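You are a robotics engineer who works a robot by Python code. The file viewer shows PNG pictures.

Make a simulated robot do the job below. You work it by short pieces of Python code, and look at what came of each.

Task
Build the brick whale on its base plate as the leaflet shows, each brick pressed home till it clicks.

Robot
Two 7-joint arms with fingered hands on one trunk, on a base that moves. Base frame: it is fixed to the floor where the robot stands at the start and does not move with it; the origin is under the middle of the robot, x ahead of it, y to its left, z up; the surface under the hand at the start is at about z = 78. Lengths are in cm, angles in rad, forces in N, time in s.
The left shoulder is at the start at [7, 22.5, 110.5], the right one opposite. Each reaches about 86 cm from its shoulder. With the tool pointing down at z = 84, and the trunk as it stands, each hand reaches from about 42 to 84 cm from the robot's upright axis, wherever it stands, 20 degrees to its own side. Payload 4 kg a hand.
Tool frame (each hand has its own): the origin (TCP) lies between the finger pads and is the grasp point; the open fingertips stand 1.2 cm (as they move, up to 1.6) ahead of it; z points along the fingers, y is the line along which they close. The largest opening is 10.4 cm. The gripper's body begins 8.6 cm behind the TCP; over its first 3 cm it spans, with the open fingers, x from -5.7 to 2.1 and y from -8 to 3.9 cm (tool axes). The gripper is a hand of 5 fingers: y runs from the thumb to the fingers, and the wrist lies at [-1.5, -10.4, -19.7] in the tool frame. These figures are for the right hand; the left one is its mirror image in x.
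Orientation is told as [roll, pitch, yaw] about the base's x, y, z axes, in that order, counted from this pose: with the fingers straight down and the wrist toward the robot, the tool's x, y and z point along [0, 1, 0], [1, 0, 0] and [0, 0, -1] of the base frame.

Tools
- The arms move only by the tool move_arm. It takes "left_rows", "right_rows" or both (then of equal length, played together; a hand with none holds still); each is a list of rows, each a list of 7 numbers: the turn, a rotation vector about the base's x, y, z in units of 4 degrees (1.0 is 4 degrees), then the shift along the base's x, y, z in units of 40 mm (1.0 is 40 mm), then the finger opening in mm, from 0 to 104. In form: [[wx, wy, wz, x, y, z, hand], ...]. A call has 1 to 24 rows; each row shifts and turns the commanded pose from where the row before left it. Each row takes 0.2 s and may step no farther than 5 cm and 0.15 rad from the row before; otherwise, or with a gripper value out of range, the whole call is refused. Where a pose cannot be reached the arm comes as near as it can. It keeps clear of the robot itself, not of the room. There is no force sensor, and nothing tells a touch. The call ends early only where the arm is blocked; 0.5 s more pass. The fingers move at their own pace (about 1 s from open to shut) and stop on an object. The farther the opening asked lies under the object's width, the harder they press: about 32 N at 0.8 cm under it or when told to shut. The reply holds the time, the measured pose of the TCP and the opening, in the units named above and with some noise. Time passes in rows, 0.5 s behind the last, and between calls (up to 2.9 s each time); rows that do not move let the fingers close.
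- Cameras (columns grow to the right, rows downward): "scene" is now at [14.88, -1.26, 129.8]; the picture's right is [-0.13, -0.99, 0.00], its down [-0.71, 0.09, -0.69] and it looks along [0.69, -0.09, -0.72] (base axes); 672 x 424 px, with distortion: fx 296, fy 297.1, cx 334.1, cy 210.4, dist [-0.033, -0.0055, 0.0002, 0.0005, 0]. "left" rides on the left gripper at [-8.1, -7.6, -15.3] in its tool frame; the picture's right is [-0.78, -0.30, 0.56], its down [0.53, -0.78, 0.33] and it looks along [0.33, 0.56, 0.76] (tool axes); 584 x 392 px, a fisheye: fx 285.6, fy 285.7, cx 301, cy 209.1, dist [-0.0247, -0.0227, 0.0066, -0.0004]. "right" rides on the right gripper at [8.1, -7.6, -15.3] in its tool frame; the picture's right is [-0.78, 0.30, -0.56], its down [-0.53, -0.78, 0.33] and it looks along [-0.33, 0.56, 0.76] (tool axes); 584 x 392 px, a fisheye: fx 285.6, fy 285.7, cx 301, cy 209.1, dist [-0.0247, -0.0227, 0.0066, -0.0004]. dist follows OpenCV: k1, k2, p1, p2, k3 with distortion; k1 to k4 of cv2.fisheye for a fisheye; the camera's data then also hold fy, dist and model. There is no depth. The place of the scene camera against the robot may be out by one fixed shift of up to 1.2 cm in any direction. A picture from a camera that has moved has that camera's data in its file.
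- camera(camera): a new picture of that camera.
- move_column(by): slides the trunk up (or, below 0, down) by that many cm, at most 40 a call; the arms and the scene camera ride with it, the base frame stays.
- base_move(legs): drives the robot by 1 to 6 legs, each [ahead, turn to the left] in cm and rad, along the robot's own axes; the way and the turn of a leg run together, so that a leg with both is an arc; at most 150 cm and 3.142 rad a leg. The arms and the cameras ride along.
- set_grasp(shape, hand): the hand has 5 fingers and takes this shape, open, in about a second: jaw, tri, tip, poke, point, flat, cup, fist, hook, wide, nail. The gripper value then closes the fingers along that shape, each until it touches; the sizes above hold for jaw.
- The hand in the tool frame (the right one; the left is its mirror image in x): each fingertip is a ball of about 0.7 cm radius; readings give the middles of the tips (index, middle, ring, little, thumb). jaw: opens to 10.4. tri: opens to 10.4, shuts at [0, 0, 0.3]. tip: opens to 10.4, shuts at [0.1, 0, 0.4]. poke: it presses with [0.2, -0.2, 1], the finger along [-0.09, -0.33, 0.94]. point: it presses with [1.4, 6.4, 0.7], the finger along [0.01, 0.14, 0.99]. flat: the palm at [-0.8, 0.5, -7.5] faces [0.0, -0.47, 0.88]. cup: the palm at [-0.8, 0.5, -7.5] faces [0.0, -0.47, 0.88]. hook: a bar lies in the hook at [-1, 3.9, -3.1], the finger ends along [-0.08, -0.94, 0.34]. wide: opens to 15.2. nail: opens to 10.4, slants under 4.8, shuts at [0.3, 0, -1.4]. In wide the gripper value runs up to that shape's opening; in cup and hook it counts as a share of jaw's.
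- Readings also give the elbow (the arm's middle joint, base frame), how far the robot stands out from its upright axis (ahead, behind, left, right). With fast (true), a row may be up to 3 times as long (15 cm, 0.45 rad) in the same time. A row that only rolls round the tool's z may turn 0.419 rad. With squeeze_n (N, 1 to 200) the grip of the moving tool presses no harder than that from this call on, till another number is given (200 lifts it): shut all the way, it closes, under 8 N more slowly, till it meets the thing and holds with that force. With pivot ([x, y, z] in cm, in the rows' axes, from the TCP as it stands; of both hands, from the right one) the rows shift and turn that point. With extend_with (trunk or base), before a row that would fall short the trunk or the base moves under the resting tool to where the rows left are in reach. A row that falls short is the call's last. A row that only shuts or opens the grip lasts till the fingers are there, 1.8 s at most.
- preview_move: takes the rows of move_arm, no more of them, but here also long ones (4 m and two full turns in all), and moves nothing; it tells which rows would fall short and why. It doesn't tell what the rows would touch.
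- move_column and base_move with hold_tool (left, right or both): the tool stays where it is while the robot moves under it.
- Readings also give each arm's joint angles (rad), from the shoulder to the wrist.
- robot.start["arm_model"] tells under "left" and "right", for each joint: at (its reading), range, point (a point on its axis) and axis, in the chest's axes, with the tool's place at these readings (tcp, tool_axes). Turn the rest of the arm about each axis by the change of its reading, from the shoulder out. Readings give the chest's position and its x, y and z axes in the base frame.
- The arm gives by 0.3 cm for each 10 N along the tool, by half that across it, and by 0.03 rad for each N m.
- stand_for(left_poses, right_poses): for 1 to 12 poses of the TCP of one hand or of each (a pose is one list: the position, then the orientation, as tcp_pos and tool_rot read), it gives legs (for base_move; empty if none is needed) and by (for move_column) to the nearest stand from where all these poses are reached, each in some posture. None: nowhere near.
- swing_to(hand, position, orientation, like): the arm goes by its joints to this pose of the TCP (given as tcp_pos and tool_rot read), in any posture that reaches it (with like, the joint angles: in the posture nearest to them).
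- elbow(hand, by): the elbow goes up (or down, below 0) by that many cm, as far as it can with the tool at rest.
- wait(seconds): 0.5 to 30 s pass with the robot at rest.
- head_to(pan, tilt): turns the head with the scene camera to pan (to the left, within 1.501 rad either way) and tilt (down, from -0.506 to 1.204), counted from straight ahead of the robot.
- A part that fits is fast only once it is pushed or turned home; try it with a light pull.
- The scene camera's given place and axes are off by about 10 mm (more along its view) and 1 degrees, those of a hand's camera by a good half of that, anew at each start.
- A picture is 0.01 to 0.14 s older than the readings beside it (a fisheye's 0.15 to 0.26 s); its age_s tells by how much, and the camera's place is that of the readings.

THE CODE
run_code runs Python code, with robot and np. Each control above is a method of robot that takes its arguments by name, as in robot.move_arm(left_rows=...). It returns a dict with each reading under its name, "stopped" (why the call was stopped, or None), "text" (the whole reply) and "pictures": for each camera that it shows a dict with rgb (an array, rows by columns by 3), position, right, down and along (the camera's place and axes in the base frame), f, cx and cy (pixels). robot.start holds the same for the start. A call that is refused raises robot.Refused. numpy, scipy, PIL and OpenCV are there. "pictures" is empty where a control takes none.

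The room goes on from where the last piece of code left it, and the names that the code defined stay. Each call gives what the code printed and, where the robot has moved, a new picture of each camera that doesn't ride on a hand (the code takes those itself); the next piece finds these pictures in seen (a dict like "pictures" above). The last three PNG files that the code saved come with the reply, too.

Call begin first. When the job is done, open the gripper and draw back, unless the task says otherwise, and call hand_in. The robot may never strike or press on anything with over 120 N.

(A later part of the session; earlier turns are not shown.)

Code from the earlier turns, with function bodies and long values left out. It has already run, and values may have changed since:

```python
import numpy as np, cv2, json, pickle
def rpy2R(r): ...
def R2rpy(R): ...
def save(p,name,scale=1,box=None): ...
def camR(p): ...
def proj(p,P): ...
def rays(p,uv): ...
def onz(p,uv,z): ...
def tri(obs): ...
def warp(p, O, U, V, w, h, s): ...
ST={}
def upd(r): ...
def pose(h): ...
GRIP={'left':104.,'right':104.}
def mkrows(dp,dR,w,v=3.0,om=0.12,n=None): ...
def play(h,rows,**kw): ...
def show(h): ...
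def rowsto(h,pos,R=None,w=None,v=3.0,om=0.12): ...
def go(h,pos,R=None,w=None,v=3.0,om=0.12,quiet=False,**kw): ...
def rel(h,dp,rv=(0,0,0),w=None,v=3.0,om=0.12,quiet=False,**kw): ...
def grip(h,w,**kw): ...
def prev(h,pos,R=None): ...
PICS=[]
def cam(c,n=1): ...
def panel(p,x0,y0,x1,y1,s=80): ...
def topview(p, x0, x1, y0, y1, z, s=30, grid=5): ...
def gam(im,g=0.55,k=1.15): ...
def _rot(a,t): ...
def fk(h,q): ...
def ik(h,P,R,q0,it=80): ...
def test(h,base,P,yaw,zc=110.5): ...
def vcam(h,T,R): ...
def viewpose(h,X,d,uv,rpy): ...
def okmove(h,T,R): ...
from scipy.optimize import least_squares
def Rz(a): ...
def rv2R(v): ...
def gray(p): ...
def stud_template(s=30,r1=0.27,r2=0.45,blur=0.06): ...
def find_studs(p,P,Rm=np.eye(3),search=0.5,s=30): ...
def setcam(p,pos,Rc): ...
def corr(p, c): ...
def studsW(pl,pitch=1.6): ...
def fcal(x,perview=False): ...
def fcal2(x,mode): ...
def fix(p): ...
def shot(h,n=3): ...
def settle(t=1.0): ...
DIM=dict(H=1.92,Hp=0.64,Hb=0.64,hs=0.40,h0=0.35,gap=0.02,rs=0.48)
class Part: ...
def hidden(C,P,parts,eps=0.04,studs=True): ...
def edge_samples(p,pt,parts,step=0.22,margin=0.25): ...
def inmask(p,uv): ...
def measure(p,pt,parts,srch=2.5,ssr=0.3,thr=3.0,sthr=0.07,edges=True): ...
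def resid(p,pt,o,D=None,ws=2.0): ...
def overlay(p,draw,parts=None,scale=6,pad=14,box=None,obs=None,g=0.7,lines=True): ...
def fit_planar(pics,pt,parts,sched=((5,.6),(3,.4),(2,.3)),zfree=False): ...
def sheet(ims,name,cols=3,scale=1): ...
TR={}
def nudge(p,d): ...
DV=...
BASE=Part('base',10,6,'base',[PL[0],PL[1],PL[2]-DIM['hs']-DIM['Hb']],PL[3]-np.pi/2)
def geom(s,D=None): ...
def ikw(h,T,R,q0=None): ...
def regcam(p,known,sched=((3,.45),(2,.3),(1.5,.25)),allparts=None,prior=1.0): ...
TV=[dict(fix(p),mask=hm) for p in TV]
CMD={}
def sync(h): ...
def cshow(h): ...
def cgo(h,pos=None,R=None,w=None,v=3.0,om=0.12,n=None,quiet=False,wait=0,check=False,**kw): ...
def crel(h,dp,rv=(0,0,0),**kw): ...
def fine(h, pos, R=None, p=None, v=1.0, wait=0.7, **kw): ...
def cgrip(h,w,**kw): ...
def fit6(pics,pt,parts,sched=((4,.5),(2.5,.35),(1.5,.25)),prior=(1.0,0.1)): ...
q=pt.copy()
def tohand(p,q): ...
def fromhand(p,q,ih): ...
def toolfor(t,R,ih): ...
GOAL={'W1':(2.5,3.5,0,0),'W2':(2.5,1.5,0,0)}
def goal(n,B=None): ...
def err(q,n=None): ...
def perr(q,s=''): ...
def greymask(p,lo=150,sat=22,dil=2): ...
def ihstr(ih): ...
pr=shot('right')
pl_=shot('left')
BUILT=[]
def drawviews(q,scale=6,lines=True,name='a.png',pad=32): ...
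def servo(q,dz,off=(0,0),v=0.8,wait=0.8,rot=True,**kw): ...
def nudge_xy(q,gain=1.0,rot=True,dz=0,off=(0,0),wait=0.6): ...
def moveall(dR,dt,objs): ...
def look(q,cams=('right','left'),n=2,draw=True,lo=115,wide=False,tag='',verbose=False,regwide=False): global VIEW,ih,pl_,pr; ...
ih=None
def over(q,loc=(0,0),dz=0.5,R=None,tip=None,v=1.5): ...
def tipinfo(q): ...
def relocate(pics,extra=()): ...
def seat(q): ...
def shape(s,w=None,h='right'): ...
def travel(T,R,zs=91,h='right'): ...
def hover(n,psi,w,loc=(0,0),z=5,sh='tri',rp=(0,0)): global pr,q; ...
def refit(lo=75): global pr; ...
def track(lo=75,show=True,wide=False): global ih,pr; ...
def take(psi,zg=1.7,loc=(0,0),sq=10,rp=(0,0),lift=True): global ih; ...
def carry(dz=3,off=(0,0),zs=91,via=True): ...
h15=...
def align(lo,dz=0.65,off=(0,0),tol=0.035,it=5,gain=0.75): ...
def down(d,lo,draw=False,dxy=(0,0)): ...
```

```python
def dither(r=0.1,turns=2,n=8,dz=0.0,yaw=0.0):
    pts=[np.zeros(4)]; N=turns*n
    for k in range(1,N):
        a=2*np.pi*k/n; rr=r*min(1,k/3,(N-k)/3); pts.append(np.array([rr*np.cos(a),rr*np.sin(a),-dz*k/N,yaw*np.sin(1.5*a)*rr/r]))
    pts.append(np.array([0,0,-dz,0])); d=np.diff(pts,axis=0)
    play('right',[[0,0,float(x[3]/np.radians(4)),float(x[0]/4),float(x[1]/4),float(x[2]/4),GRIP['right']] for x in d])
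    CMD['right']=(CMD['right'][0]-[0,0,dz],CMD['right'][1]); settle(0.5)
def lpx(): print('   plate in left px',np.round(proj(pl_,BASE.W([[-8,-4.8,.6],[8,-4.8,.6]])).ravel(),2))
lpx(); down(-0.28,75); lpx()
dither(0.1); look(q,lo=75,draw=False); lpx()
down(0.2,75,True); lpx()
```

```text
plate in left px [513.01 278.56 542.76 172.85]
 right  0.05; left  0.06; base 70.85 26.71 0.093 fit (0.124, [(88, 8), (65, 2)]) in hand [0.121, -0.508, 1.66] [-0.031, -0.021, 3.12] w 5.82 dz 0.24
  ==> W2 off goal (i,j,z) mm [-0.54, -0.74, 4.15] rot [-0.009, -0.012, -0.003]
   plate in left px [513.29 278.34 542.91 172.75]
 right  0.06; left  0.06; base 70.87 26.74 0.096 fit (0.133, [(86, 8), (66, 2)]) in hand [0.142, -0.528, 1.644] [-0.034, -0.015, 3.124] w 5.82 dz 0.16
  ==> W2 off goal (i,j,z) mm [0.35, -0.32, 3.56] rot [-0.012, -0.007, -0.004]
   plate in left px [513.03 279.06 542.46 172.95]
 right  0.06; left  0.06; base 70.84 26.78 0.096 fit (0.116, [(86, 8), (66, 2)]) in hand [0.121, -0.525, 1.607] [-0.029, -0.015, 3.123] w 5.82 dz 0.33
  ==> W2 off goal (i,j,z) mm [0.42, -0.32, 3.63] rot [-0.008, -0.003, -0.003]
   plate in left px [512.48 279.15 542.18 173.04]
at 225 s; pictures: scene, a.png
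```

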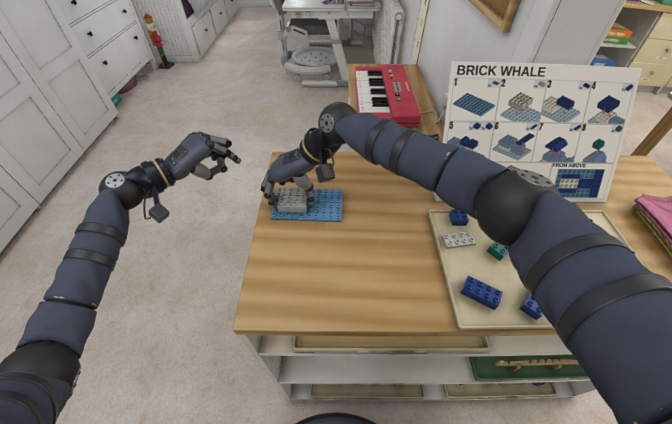

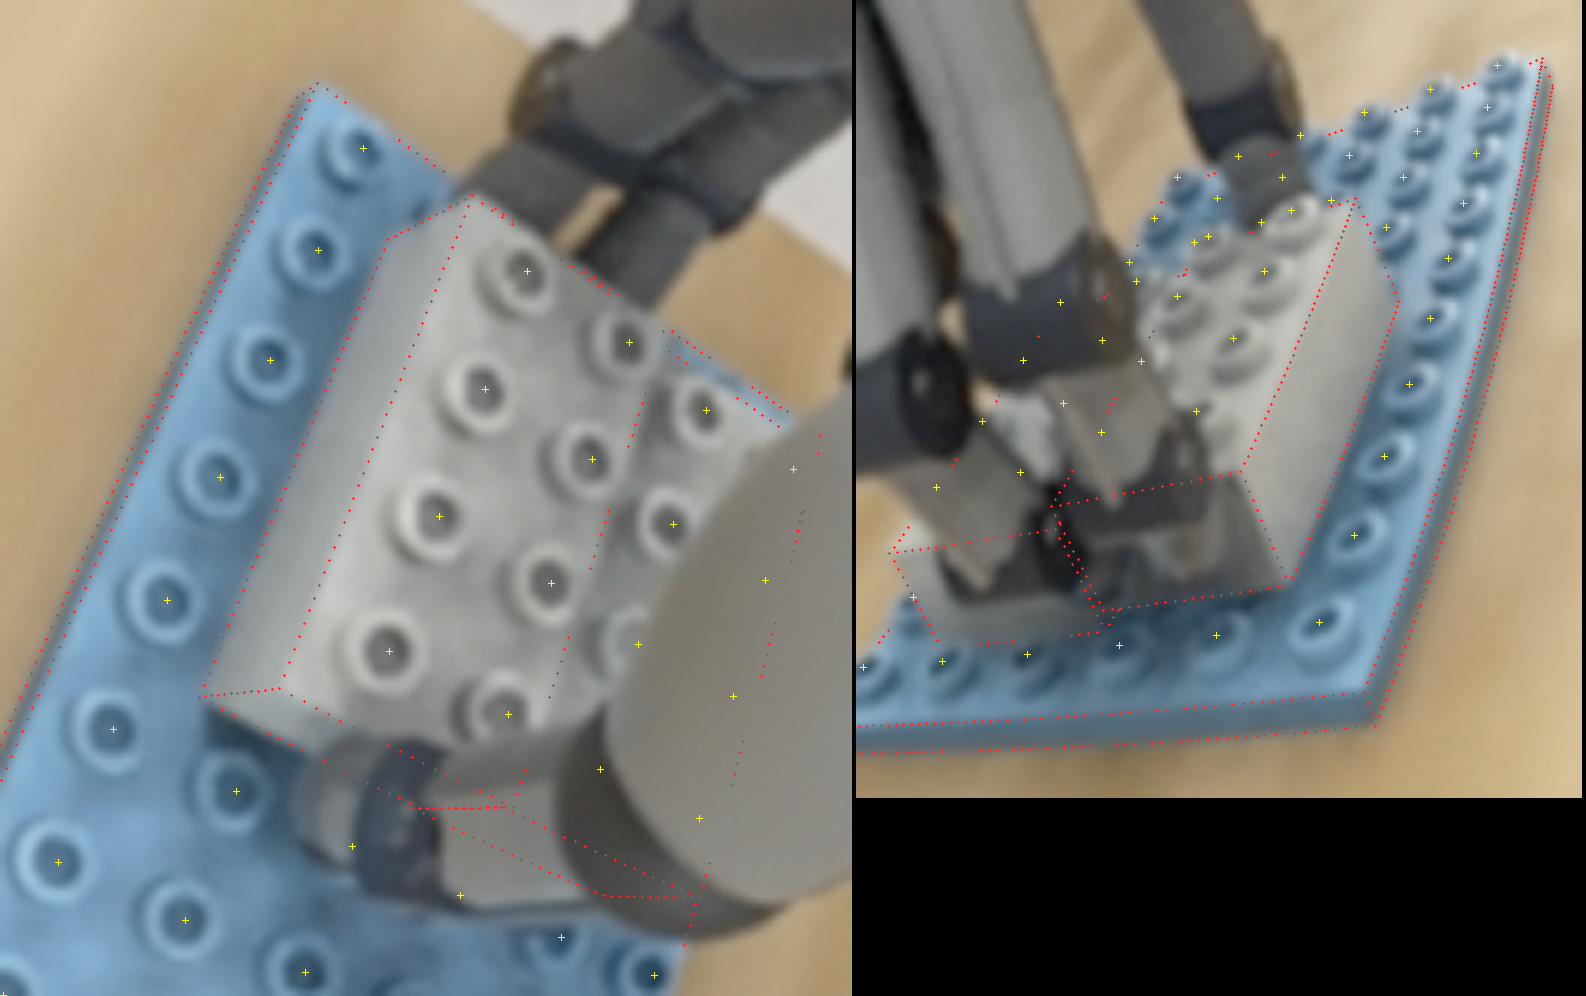

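```python
h16=r'''
def letgo(w,lo,lift=3.0):
    global ih
    dz=pr['T'][2]-CMD['right'][0][2]
    crel('right',[0,0,max(0,dz-Z0-0.08)],v=0.3,quiet=True)
    cgo('right',w=w,n=1,quiet=True); settle(0.5); ih=None
    print([ST['right_fingertips'][k] for k in(0,1,4)])
    crel('right',[0,0,1.5],v=0.5,quiet=True); crel('right',[0,0,lift],v=1.5,quiet=True)
def topoke(lo,psi=None):
    psi=BASE.yaw()+np.pi/2 if psi is None else psi
    cgo('right',None,[0,0,psi],quiet=True)
    shape('poke',0); settle(0.5)
    relocate([shot('right',1),shot('left',1)],[q]); look(q,lo=lo,regwide=True)
def over(q,loc=(0,0),dz=0.5,R=None,tip=None,v=1.5):
    R=CMD['right'][1] if R is None else R
    tip=np.array(ST['right_fingertips'][0]) if tip is None else np.array(tip)
    X=q.W([loc[0],loc[1],q.h()])+[0,0,0.7+dz]
    cgo('right',CMD['right'][0]+X-pr['R']@tip-pr['T'],v=v,wait=0.6,quiet=True)
def tipinfo(q):
    t=pr['T']+pr['R']@np.array(ST['right_fingertips'][0]); print('   tip in part',np.round(q.R.T@(t-q.t)-[0,0,q.h()],2),'tip',ST['right_fingertips'][0],'force ~%.0f N'%((pr['T'][2]-CMD['right'][0][2]-Z0)/0.03))
def setz0():
    global Z0; Z0=pr['T'][2]-CMD['right'][0][2]
def lpx(): print('   plate in left px',np.round(proj(pl_,BASE.W([[-8,-4.8,.6],[8,-4.8,.6]])).ravel(),2))
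'''
open('h16.py','w').write(h16); exec(h16)
Z0=0.05
down(0.4,75)
letgo(92,75); topoke(75)
```

```text
right  0.05; left  0.07; base 70.92 26.76 0.098 fit (0.133, [(86, 8), (67, 2)]) in hand [0.174, -0.575, 1.529] [-0.033, -0.014, 3.122] w 5.84 dz 0.64
  ==> W2 off goal (i,j,z) mm [0.45, -0.34, 3.42] rot [-0.01, -0.003, -0.004]
[[0.9, 5.36, 0.38], [-0.81, 5.31, 0.48], [-0.01, -5.45, 0.33]]
width 0.0 [[0.18, 0.22, 0.36], [-0.9, -0.41, -4.73], [-2.47, -0.69, -5.51], [-3.68, -0.94, -6.11], [0.6, -0.34, -4.14]]
 right  0.15; left  0.09; base 70.93 26.74 0.097 fit (0.126, [(112, 6), (108, 3)]) dz 0.05
  ==> W2 off goal (i,j,z) mm [-0.13, -0.49, 3.45] rot [-0.021, 0.006, -0.003]
at 236 s; pictures: scene, a.png
```

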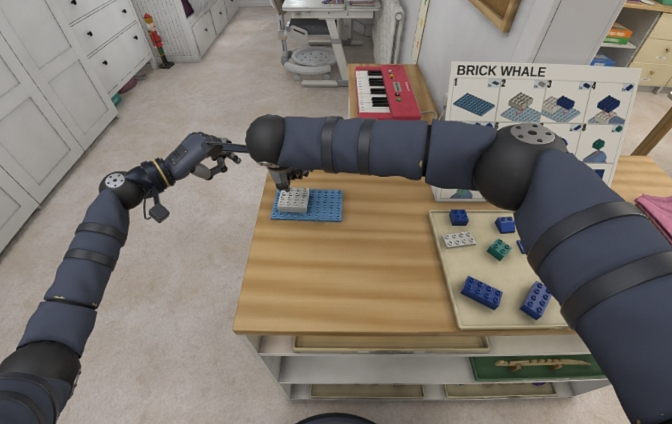

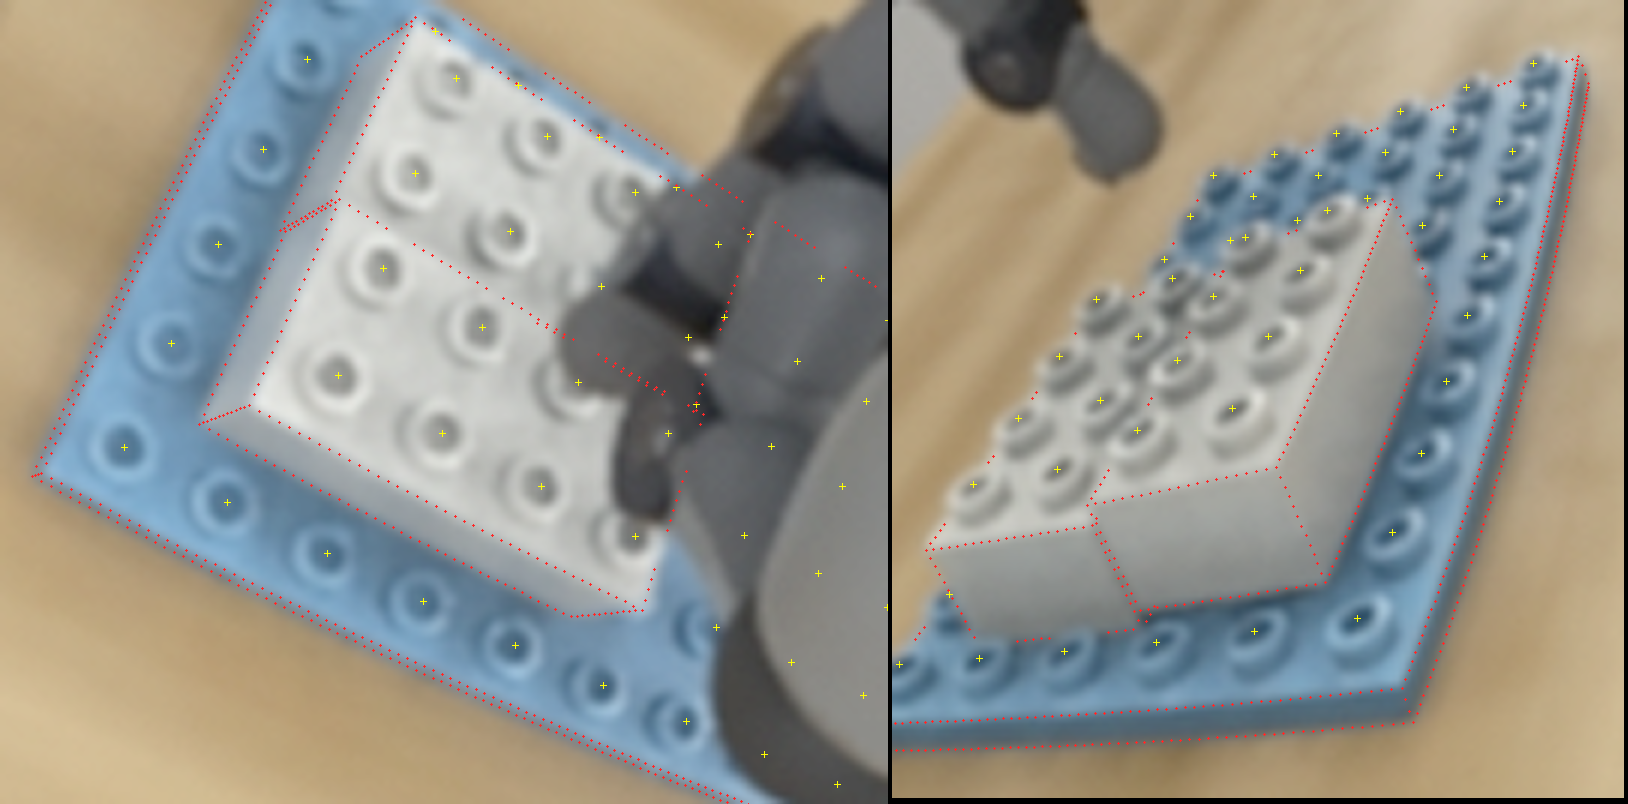

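```python
h17=r'''
def force(): return (pr['T'][2]-CMD['right'][0][2]-Z0)/0.03
def corners(q):
    t,R=goal(q.name); S=q.studs(); S[:,2]=0
    return (q.W(S)-(S@R.T+t))[:,2]*10
def press(lo,loc=(0,0),Fmax=68,first=1.0,step=0.3,done=0.9,extra=0.2,lift=True):
    over(q,loc,1.0); look(q,lo=lo,draw=False); over(q,loc,0.25,v=0.5); look(q,lo=lo,draw=False); setz0(); tipinfo(q)
    tot=first; crel('right',[0,0,-first],v=0.25,wait=0.5,quiet=True); look(q,lo=lo,draw=False); tipinfo(q)
    while corners(q).max()>done and force()+step/0.03<Fmax and tot<Fmax*0.03+0.8:
        crel('right',[0,0,-step],v=0.15,wait=0.5,quiet=True); tot+=step; look(q,lo=lo,draw=False); tipinfo(q)
    if extra and force()+extra/0.03<Fmax:
        crel('right',[0,0,-extra],v=0.15,wait=0.5,quiet=True); tot+=extra; look(q,lo=lo,draw=False); tipinfo(q)
    drawviews(q,name='b.png')
    if lift: unpress(lo,tot)
def unpress(lo,tot,up=3.5):
    crel('right',[0,0,tot+0.6],v=0.5,quiet=True); crel('right',[0,0,up],v=1.5,wait=0.6,quiet=True)
    relocate([shot('right',1),shot('left',1)],[q]); look(q,lo=lo,regwide=True); print('stud heights mm',corners(q))
'''
open('h17.py','w').write(h17); exec(h17)
press(75)
```

```text
right  0.18; left  0.09; base 70.88 26.74 0.097 fit (0.139, [(106, 5), (106, 3)]) dz 0.03
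  ==> W2 off goal (i,j,z) mm [-0.14, -0.48, 3.36] rot [-0.022, 0.008, -0.002]
 right  0.17; left  0.09; base 70.92 26.72 0.097 fit (0.147, [(103, 4), (106, 3)]) dz 0.15
  ==> W2 off goal (i,j,z) mm [-0.11, -0.39, 3.3] rot [-0.019, 0.008, -0.002]
   tip in part [ 0.01 -0.12  1.07] tip [0.33, -0.03, 0.28] force ~0 N
 right  0.20; left  0.08; base 70.84 26.76 0.096 fit (0.154, [(93, 4), (107, 3)]) dz 0.69
  ==> W2 off goal (i,j,z) mm [-0.22, -0.48, 3.46] rot [-0.012, 0.006, 0.002]
   tip in part [ 0.01 -0.15  0.62] tip [0.31, -0.2, 0.26] force ~18 N
 right  0.14; left  0.09; base 70.88 26.78 0.096 fit (0.138, [(94, 4), (105, 3)]) dz 0.92
  ==> W2 off goal (i,j,z) mm [-0.02, -0.3, 3.0] rot [-0.021, -0.002, -0.001]
   tip in part [ 0.02 -0.23  0.67] tip [0.32, -0.22, 0.18] force ~26 N
 right  0.19; left  0.09; base 70.86 26.75 0.096 fit (0.108, [(89, 4), (106, 3)]) dz 1.28
  ==> W2 off goal (i,j,z) mm [-0.18, -0.37, 2.77] rot [-0.033, -0.005, -0.001]
   tip in part [ 0.12 -0.15  0.67] tip [0.18, -0.01, 0.27] force ~38 N
 right  0.15; left  0.07; base 70.89 26.79 0.097 fit (0.112, [(86, 4), (92, 4)]) dz 1.43
  ==> W2 off goal (i,j,z) mm [-0.11, -0.36, 1.78] rot [-0.029, -0.033, -0.001]
   tip in part [ 0.15 -0.11  0.62] tip [0.18, -0.01, 0.27] force ~43 N
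 right  0.19; left  0.09; base 70.87 26.78 0.097 fit (0.132, [(95, 4), (90, 4)]) dz 1.57
  ==> W2 off goal (i,j,z) mm [-0.17, -0.54, 0.43] rot [-0.007, -0.003, 0.001]
   tip in part [ 0.17 -0.03  0.6 ] tip [0.16, -0.07, 0.27] force ~48 N
 right  0.18; left  0.09; base 70.91 26.75 0.097 fit (0.121, [(95, 4), (89, 3)]) dz 1.73
  ==> W2 off goal (i,j,z) mm [-0.16, -0.54, 0.48] rot [-0.006, -0.003, 0.0]
   tip in part [ 0.1  -0.08  0.5 ] tip [0.23, -0.11, 0.32] force ~53 N
 relocated [0.087, 71.857, 26.602]
 right  0.16; left  0.10; base 71.93 26.53 0.090 fit (0.122, [(115, 7), (92, 4)]) dz 0.00
  ==> W2 off goal (i,j,z) mm [-0.22, -0.63, 0.34] rot [-0.016, 0.0, 0.001]
stud heights mm [0.47 0.22 0.47 0.21 0.46 0.21 0.46 0.2 ]
at 250 s; pictures: scene, b.png, a.png
```

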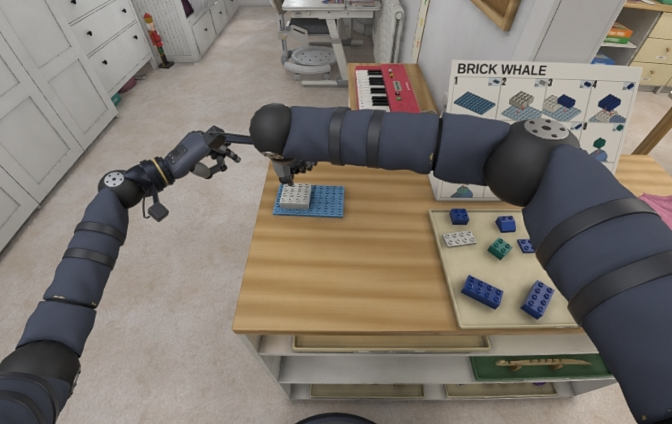

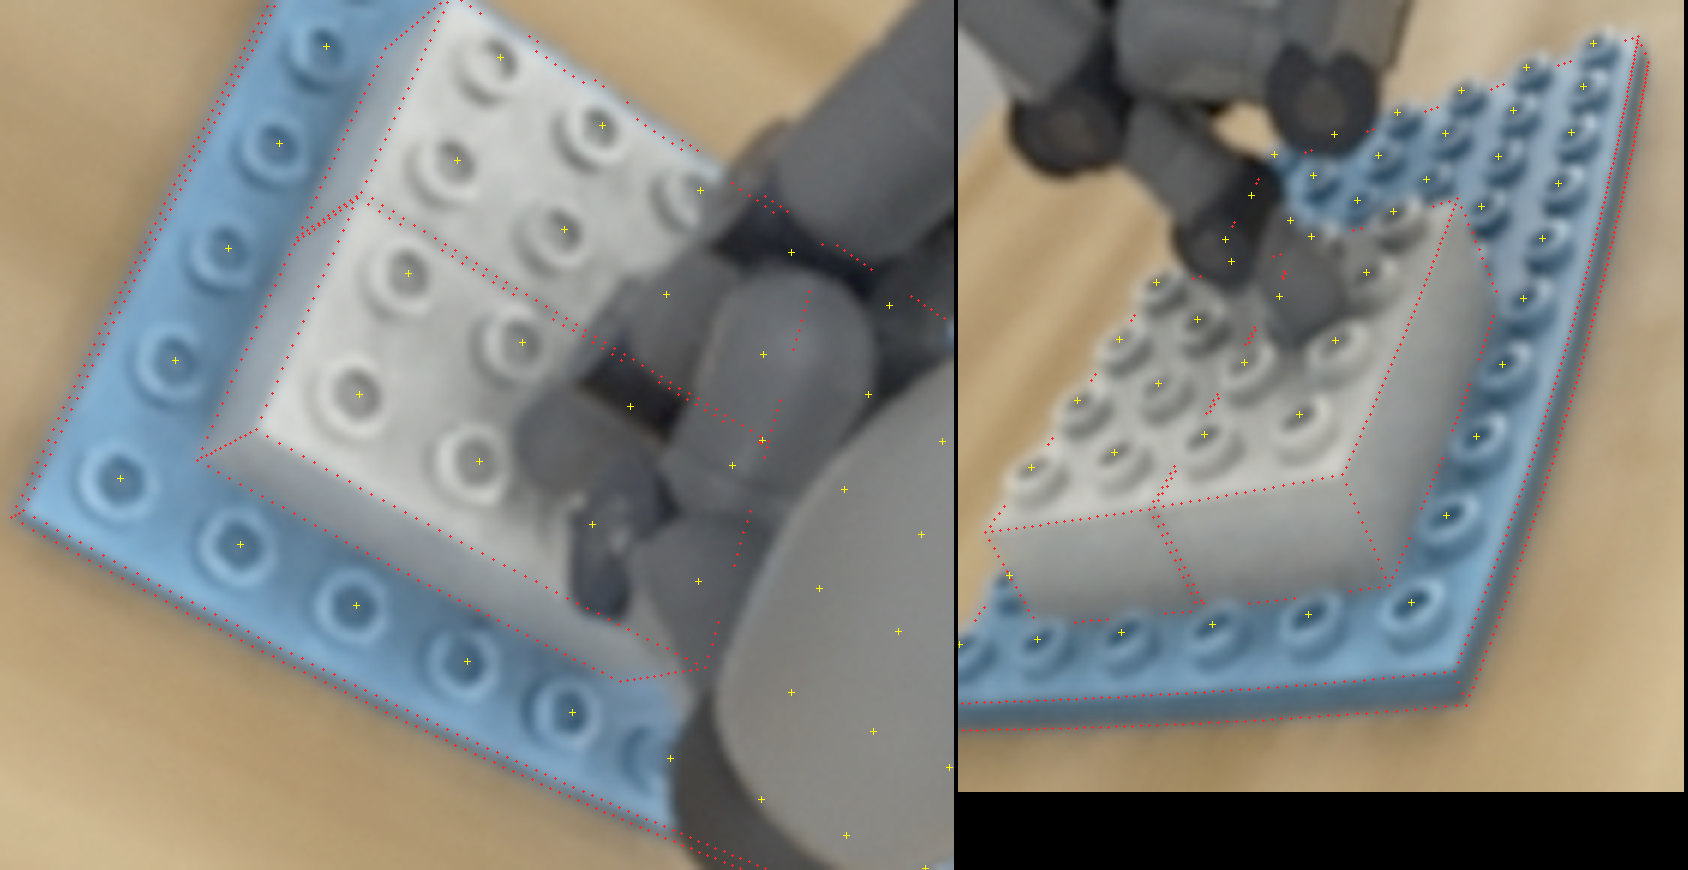

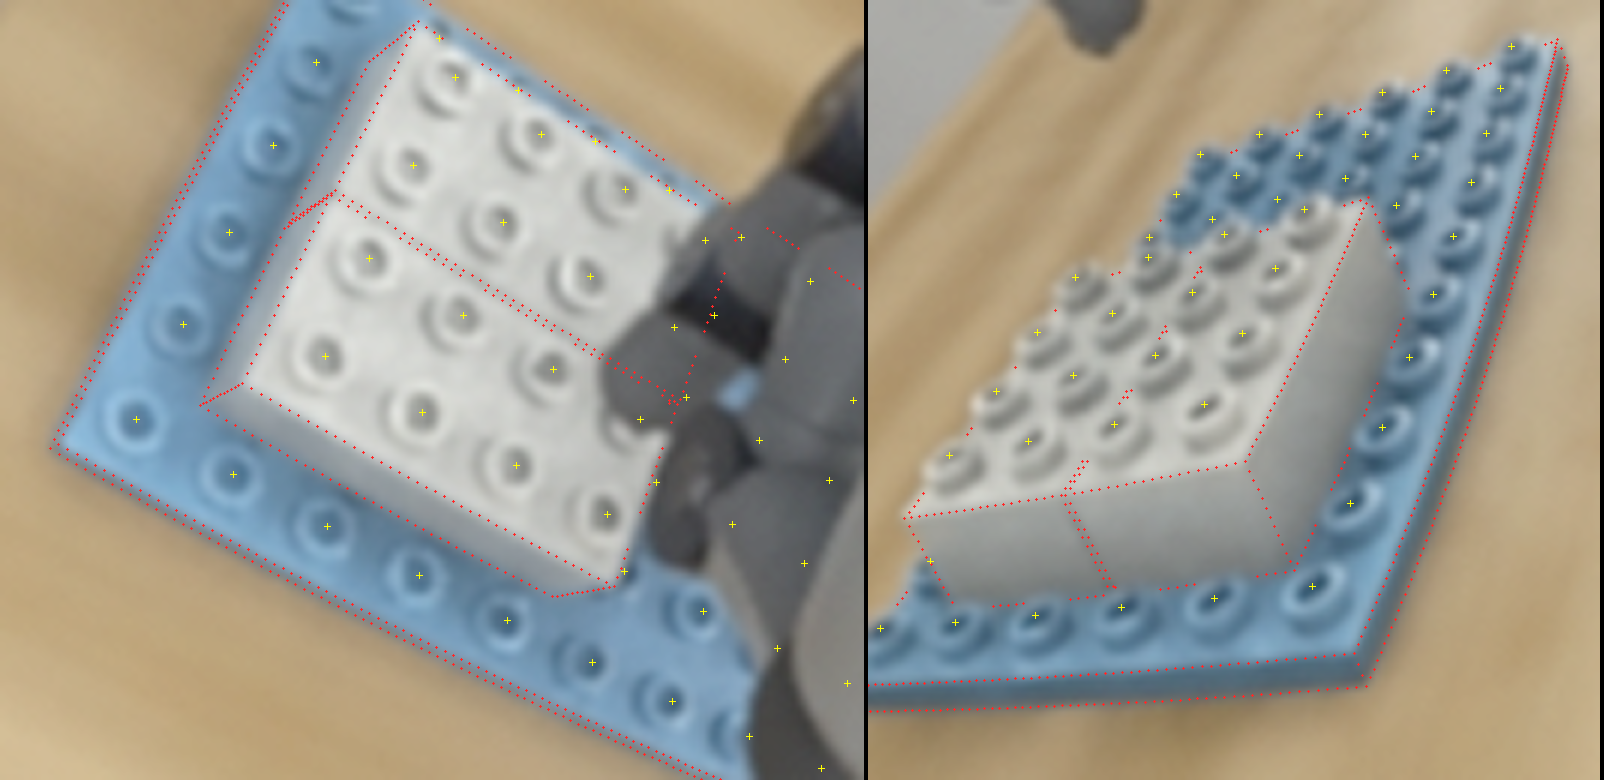

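```python
seat(q); BUILT.append(q)
cur=[nudge(p,d) for p,d in zip(TV,DV)]
ims=[]
for k,X in [(0,(46.5,-5.8,79.5)),(1,(46.5,-5.8,79.5)),(0,(71.5,-2.2,79.5)),(1,(71.5,-2.2,79.5)),(3,(52.5,-45,79.5)),(4,(52.5,-45,79.5))]:
    im=topview(cur[k],X[0]-3,X[0]+3,X[1]-3,X[1]+3,79.5,80,1); ims.append(im)
sheet(ims,'a.png',3)
for n,psi in[('B1',-0.416),('B1',1.155),('B2',0.96),('B2',-0.611),('B3',1.54),('B3',-0.03)]:
    qq,e,mg,pts=ikw('right',np.r_[TR[n].t[:2],80.2],rpy2R([0,0,psi])); print(n,psi,qq,round(e,2),round(mg,2))
print(ST['chest position'])
```

```text
B1 -0.416 [ 1.17  1.14 -1.62  2.47  0.54 -1.68  1.92] 0.0 0.04
B1 1.155 [ 1.21  1.47 -1.58  2.19  1.56 -0.68 -0.39] 0.0 0.32
B2 0.96 [ 1.21  1.7  -1.61  2.12  1.78 -0.63 -0.62] 0.0 0.4
B2 -0.611 [ 1.09  1.45 -1.55  2.45  0.55 -1.51  1.89] 0.0 0.07
B3 1.54 [ 1.26  1.6  -1.6   1.65  2.24 -1.17 -1.6 ] 0.0 0.62
B3 -0.03 [ 1.11  1.84 -1.59  2.22  0.78 -0.66  0.99] 0.0 0.29
[10.87, 11.2, 110.65]
at 250 s; pictures: a.png
```

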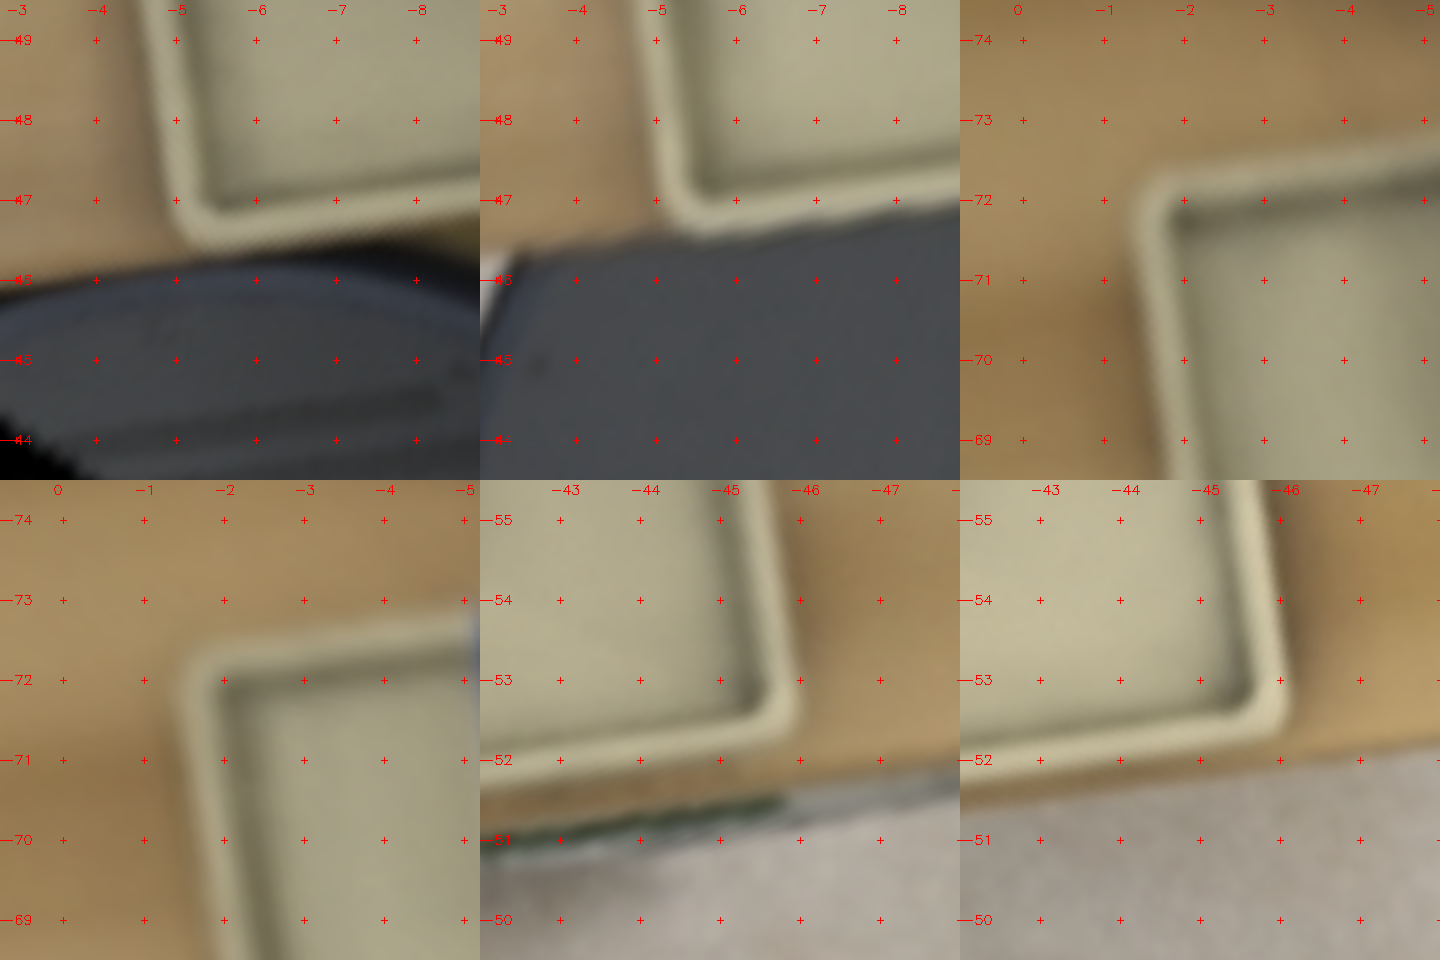

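```python
GOAL.update({'B2':(6.5,2.5,0,0),'B3':(1.5,2.5,1.92,np.pi/2),'B1':(3.5,2.5,1.92,-np.pi/2)})
crel('right',[-4,-8,6],quiet=True)
hover('B2',TR['B2'].yaw()+np.pi/2,52)
take(q.yaw()+np.pi/2)
```

```text
width 5.08 [[0.85, 3.15, 0.41], [-0.96, 3.3, 0.41], [-2.47, -0.69, -5.51], [-3.71, -0.82, -6.18], [0.04, -3.37, 0.28]]
right at [ 53.39 -19.16  83.67] [0.002, -0.005, 0.963] | off cmd [0.2  0.16 0.14] [0.005, -0.001, 0.003] w 5.14 q [1.4, 1.7, -1.7, 2.1, 1.8, -0.8, -0.6]
(np.float64(0.2507050197526743), 119) B2 t=[53.121 -19.320 78.534] rpy=[0.000 0.000 -0.616] moved [-0.07  0.    0.  ]
(np.float64(0.23374864079585456), 128) B2 t=[53.108 -19.451 78.534] rpy=[0.000 0.000 -0.614] moved [-0.01 -0.13  0.  ]
right at [ 53.29 -19.52  80.24] [-0.004, 0.004, 0.956] | off cmd [0.22 0.06 0.  ] [0.003, -0.001, 0.004] w 5.14 q [1.3, 1.7, -1.7, 2.1, 1.8, -0.6, -0.6]
width 2.59 [[1.0, 1.94, 0.35], [-0.83, 2.02, 0.37], [-2.51, -0.73, -6.09], [-3.68, -0.84, -6.72], [-0.01, -2.29, 0.27]]
(0.132, [(58, 6)]) in hand [0.051, -0.123, 1.843] [-0.005, 0.018, -1.51] w 2.59 [[0.97, 1.85, 0.44], [-0.83, 2.02, 0.37], [-0.01, -2.29, 0.27]] B2 t=[53.057 -19.565 78.434] rpy=[-0.009 0.015 -0.553]
(0.08, [(71, 6)]) in hand [0.074, -0.122, 1.886] [0.005, 0.005, -1.547] w 2.48 [[0.97, 1.85, 0.44], [-0.83, 1.89, 0.39], [0.05, -2.37, 0.28]] B2 t=[53.053 -19.515 83.618] rpy=[0.002 0.001 -0.592]
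at 268 s; pictures: scene, a.png
```

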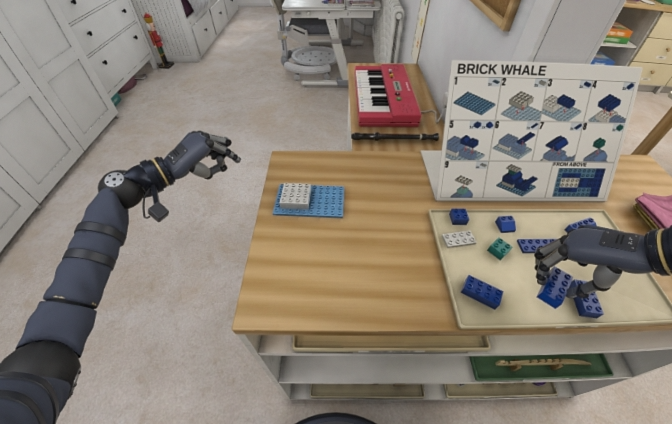

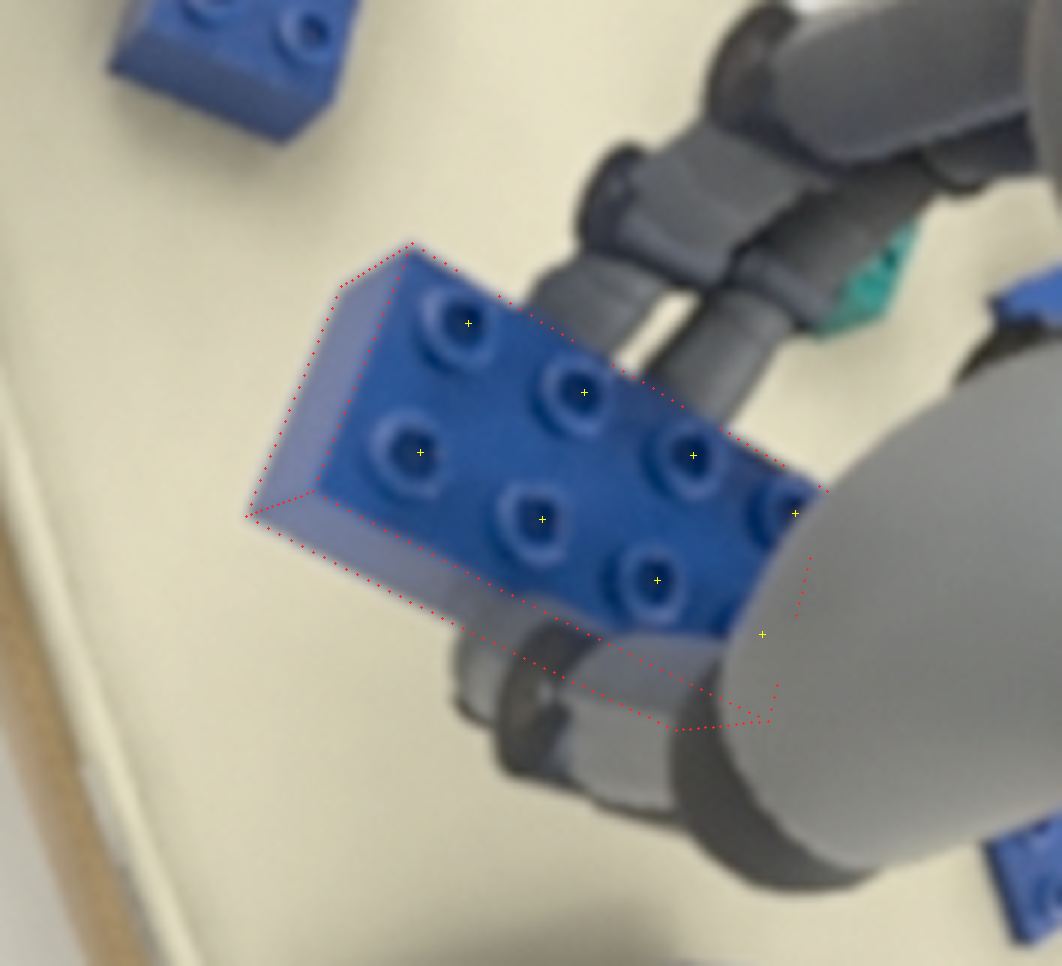

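```python
def leftview(X,d,uv,rpy,go_=True):
    T,R=viewpose('left',X,d,uv,rpy); c=vcam('left',T,R)['position']; dd=c-X; qq,e,mg,pts=ikw('left',T,R)
    print('T',T,'cam',c,'el %.0f az %.0f'%(np.degrees(np.arcsin(dd[2]/d)),np.degrees(np.arctan2(dd[1],dd[0]))),'wrist',pts[5],'elbow',pts[3],round(e,2),round(mg,2))
    if go_: cgo('left',T,R,check=True,wait=0.8,v=2)
leftview(np.array([72,27.5,80.5]),23,(480,225),(0,-0.9,-0.3))
carry(3.2,(0.3,0))
look(q,lo=115)
```

```text
T [71.83 40.   86.51] cam [53.47 37.2  90.07] el 25 az 152 wrist [51.32 47.92 90.59] elbow [21.37 52.09 83.46] 0.0 0.75
left at [71.7  40.15 86.36] [-0.004, -0.902, -0.3] | off cmd [-0.13  0.15 -0.15] [-0.003, -0.001, -0.003] w 0.0 q [0.3, 0.6, -0.2, 1.8, 1.0, -0.3, -0.4]
tool [72.38 22.98 83.83] [-0.01  0.01  0.07]
right at [72.5  23.27 83.78] [0.0, -0.001, 0.069] | off cmd [ 0.12  0.29 -0.05] [0.005, -0.006, 0.003] w 2.66 q [1.4, 0.2, -1.6, 1.4, 0.8, -1.4, 1.4]
 right  0.18; left  0.10; base 72.00 26.51 0.090 fit (0.127, [(69, 6), (71, 0)]) in hand [0.07, -0.196, 1.69] [-0.007, 0.018, -1.527] w 2.66 dz -0.06
  ==> B2 off goal (i,j,z) mm [0.89, -0.8, 33.37] rot [-0.014, 0.015, 0.022]
at 277 s; pictures: scene, a.png
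```

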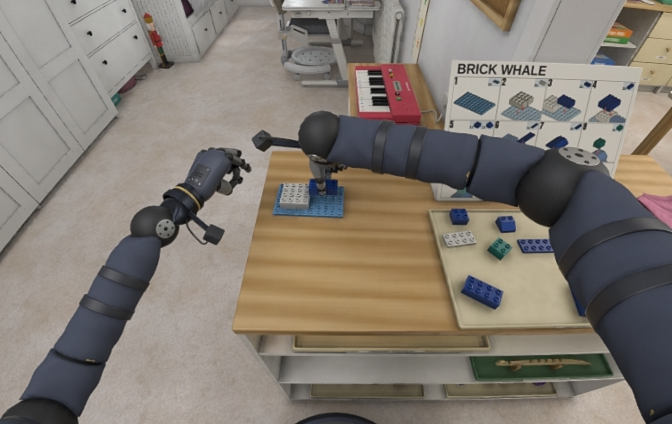

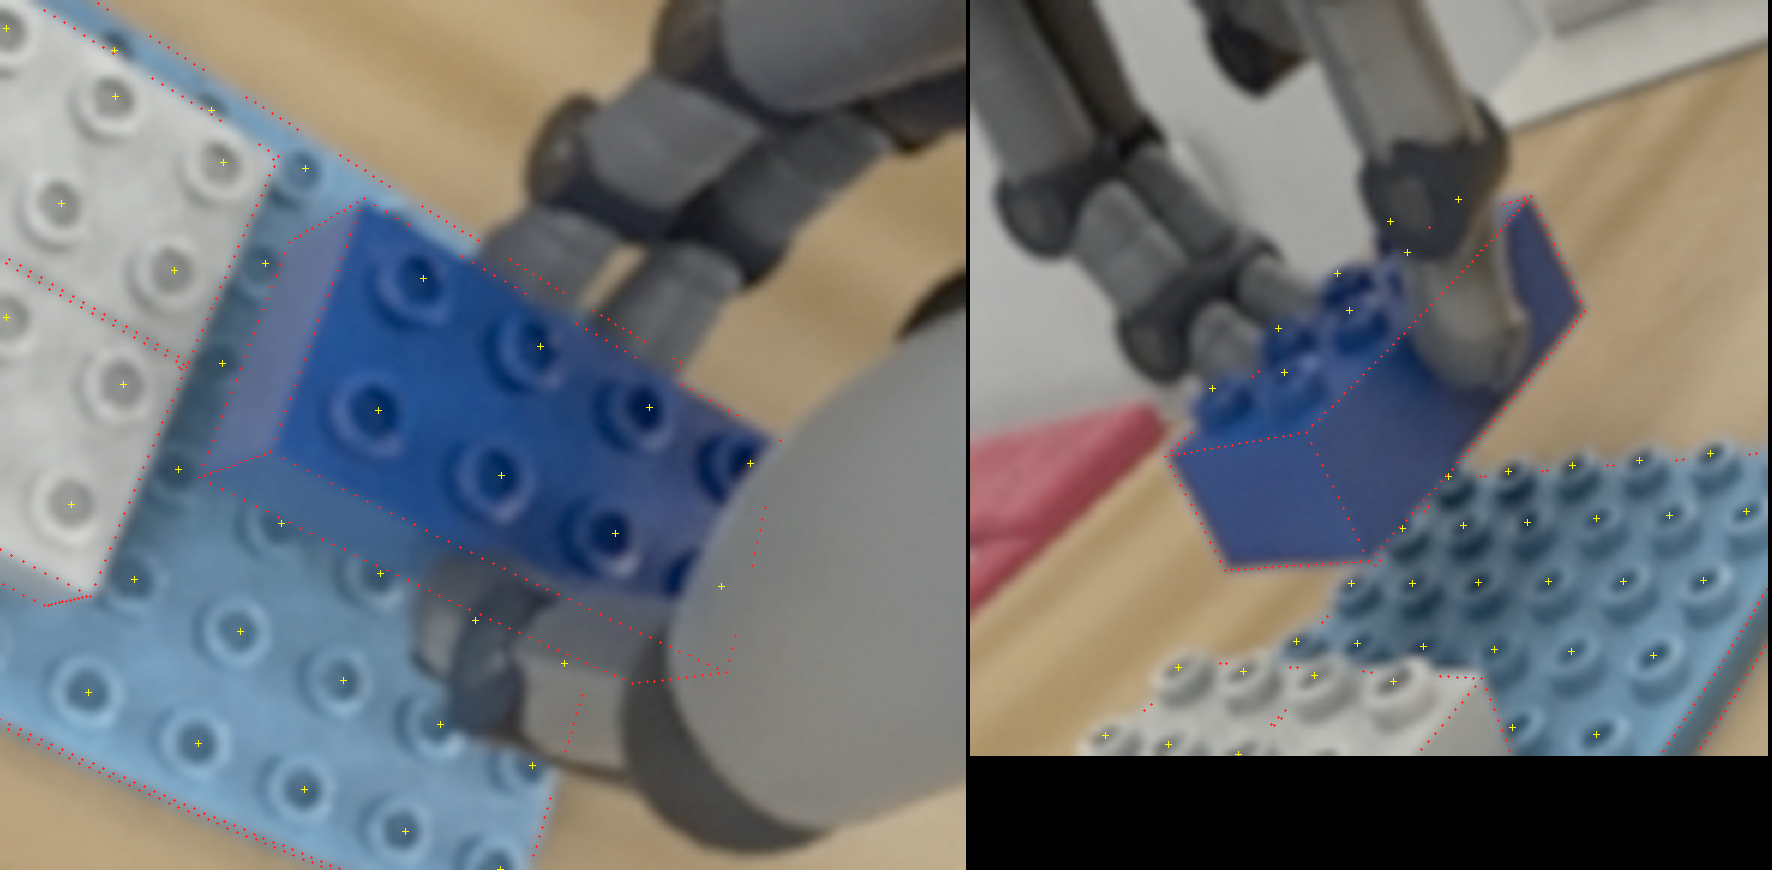

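```python
def Dof(s,D=None):
    D=dict(D or DIM); D.update(D.get(COL.get(s.name,'blue'),{})); return D
COL={'W1':'white','W2':'white','P4':'white','base':'light','G':'green'}
_geom=geom
def geom2(s,D=None): return _geom(s,Dof(s,D))
def studs2(s,D=None):
    D=Dof(s,D)
    return np.array([((i-(s.nx-1)/2)*1.6,(j-(s.ny-1)/2)*1.6,s.h(D)+D['hs']) for i in range(s.nx) for j in range(s.ny) if not(s.kind=='slope' and j==0)])
Part.geom=geom2; Part.studs=studs2
cand=[p for p in PICS if p['cam']!='scene' and p['st']['clock']>249.5 and p['st']['clock']<251][-2:]
B0=BASE.copy()
V2=list(VIEW)
for p in cand:
    p=fix(p); p['mask']=greymask(p,75); V2.append(regcam(p,[BASE]+BUILT)[0])
kn=[BASE]+BUILT
O=[[measure(p,pt,kn+([q] if k<2 else []),1.5,.25) for pt in kn] for k,p in enumerate(V2)]
def f(x):
    D=dict(DIM); D['white']=dict(hs=x[0],gap=x[1],bev=x[2]); D['light']=dict(hs=x[3],gap=x[4],bev=x[5]); r=[]
    for p,oo,d in zip(V2,O,x[6:].reshape(-1,6)):
        z=nudge(p,d); r+=[resid(z,pt,o,D) for pt,o in zip(kn,oo)]; r.append(0.1*np.r_[d[:3]/0.1,d[3:]/0.003])
    return np.concatenate(r)
x0=np.r_[.46,.035,.04,.46,.035,.04,np.zeros(6*len(V2))]
s=least_squares(f,x0,loss='soft_l1',f_scale=0.3,x_scale='jac'); print(np.median(np.abs(f(x0))),np.median(np.abs(s.fun)),np.round(s.x[:6],3).tolist()); print(s.x[6:].reshape(-1,6)*[1,1,1,100,100,100])
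```

```text
0.14059016019257342 0.11192317977646432 [0.436, 0.028, 0.026, 0.432, 0.04, 0.027]
[[-0.01  0.    0.   -0.07 -0.14 -0.03]
 [ 0.06 -0.01 -0.05 -0.06  0.2  -0.08]
 [-0.01  0.01  0.   -0.03 -0.07  0.02]
 [ 0.01 -0.02 -0.02  0.04 -0.06  0.03]]
at 277 s; pictures: none, as the robot has not moved
```

```python
DIM.update(hs=0.435,bev=0.035,white=dict(gap=.028,bev=.026),light=dict(gap=.04,bev=.027))
look(q,draw=False)
servo(q,2.7,(0.25,0)); look(q,draw=False)
servo(q,0.9,(0.25,0),v=0.5); look(q,draw=False)
print(align(115,off=(0.03,0))); drawviews(q)
```

```text
right  0.16; left  0.07; base 71.99 26.52 0.091 fit (0.133, [(73, 6), (74, 0)]) in hand [0.065, -0.195, 1.697] [-0.008, 0.016, -1.527] w 2.66 dz -0.06
  ==> B2 off goal (i,j,z) mm [0.92, -0.87, 33.28] rot [-0.013, 0.012, 0.021]
 right  0.16; left  0.07; base 72.00 26.53 0.091 fit (0.137, [(75, 6), (74, 0)]) in hand [0.075, -0.192, 1.684] [-0.003, 0.024, -1.522] w 2.66 dz 0.00
  ==> B2 off goal (i,j,z) mm [2.26, 1.4, 27.77] rot [0.007, 0.007, 0.003]
 right  0.16; left  0.07; base 72.02 26.45 0.091 fit (0.096, [(71, 6), (55, 0)]) in hand [0.126, -0.182, 1.721] [-0.004, 0.04, -1.513] w 2.66 dz -0.02
  ==> B2 off goal (i,j,z) mm [3.05, -0.21, 8.42] rot [-0.003, 0.014, 0.013]
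 right  0.14; left  0.08; base 71.95 26.45 0.091 fit (0.105, [(56, 6), (50, 0)]) in hand [0.093, -0.181, 1.735] [0.011, 0.008, -1.534] w 2.60 dz -0.04
  ==> B2 off goal (i,j,z) mm [1.56, -0.23, 6.6] rot [0.013, -0.02, -0.018]
 right  0.14; left  0.07; base 71.94 26.50 0.091 fit (0.087, [(52, 6), (49, 0)]) in hand [0.091, -0.188, 1.716] [0.009, 0.003, -1.532] w 2.60 dz 0.01
  ==> B2 off goal (i,j,z) mm [-0.03, -0.06, 7.3] rot [0.011, -0.007, -0.007]
True
at 283 s; pictures: scene, a.png
```

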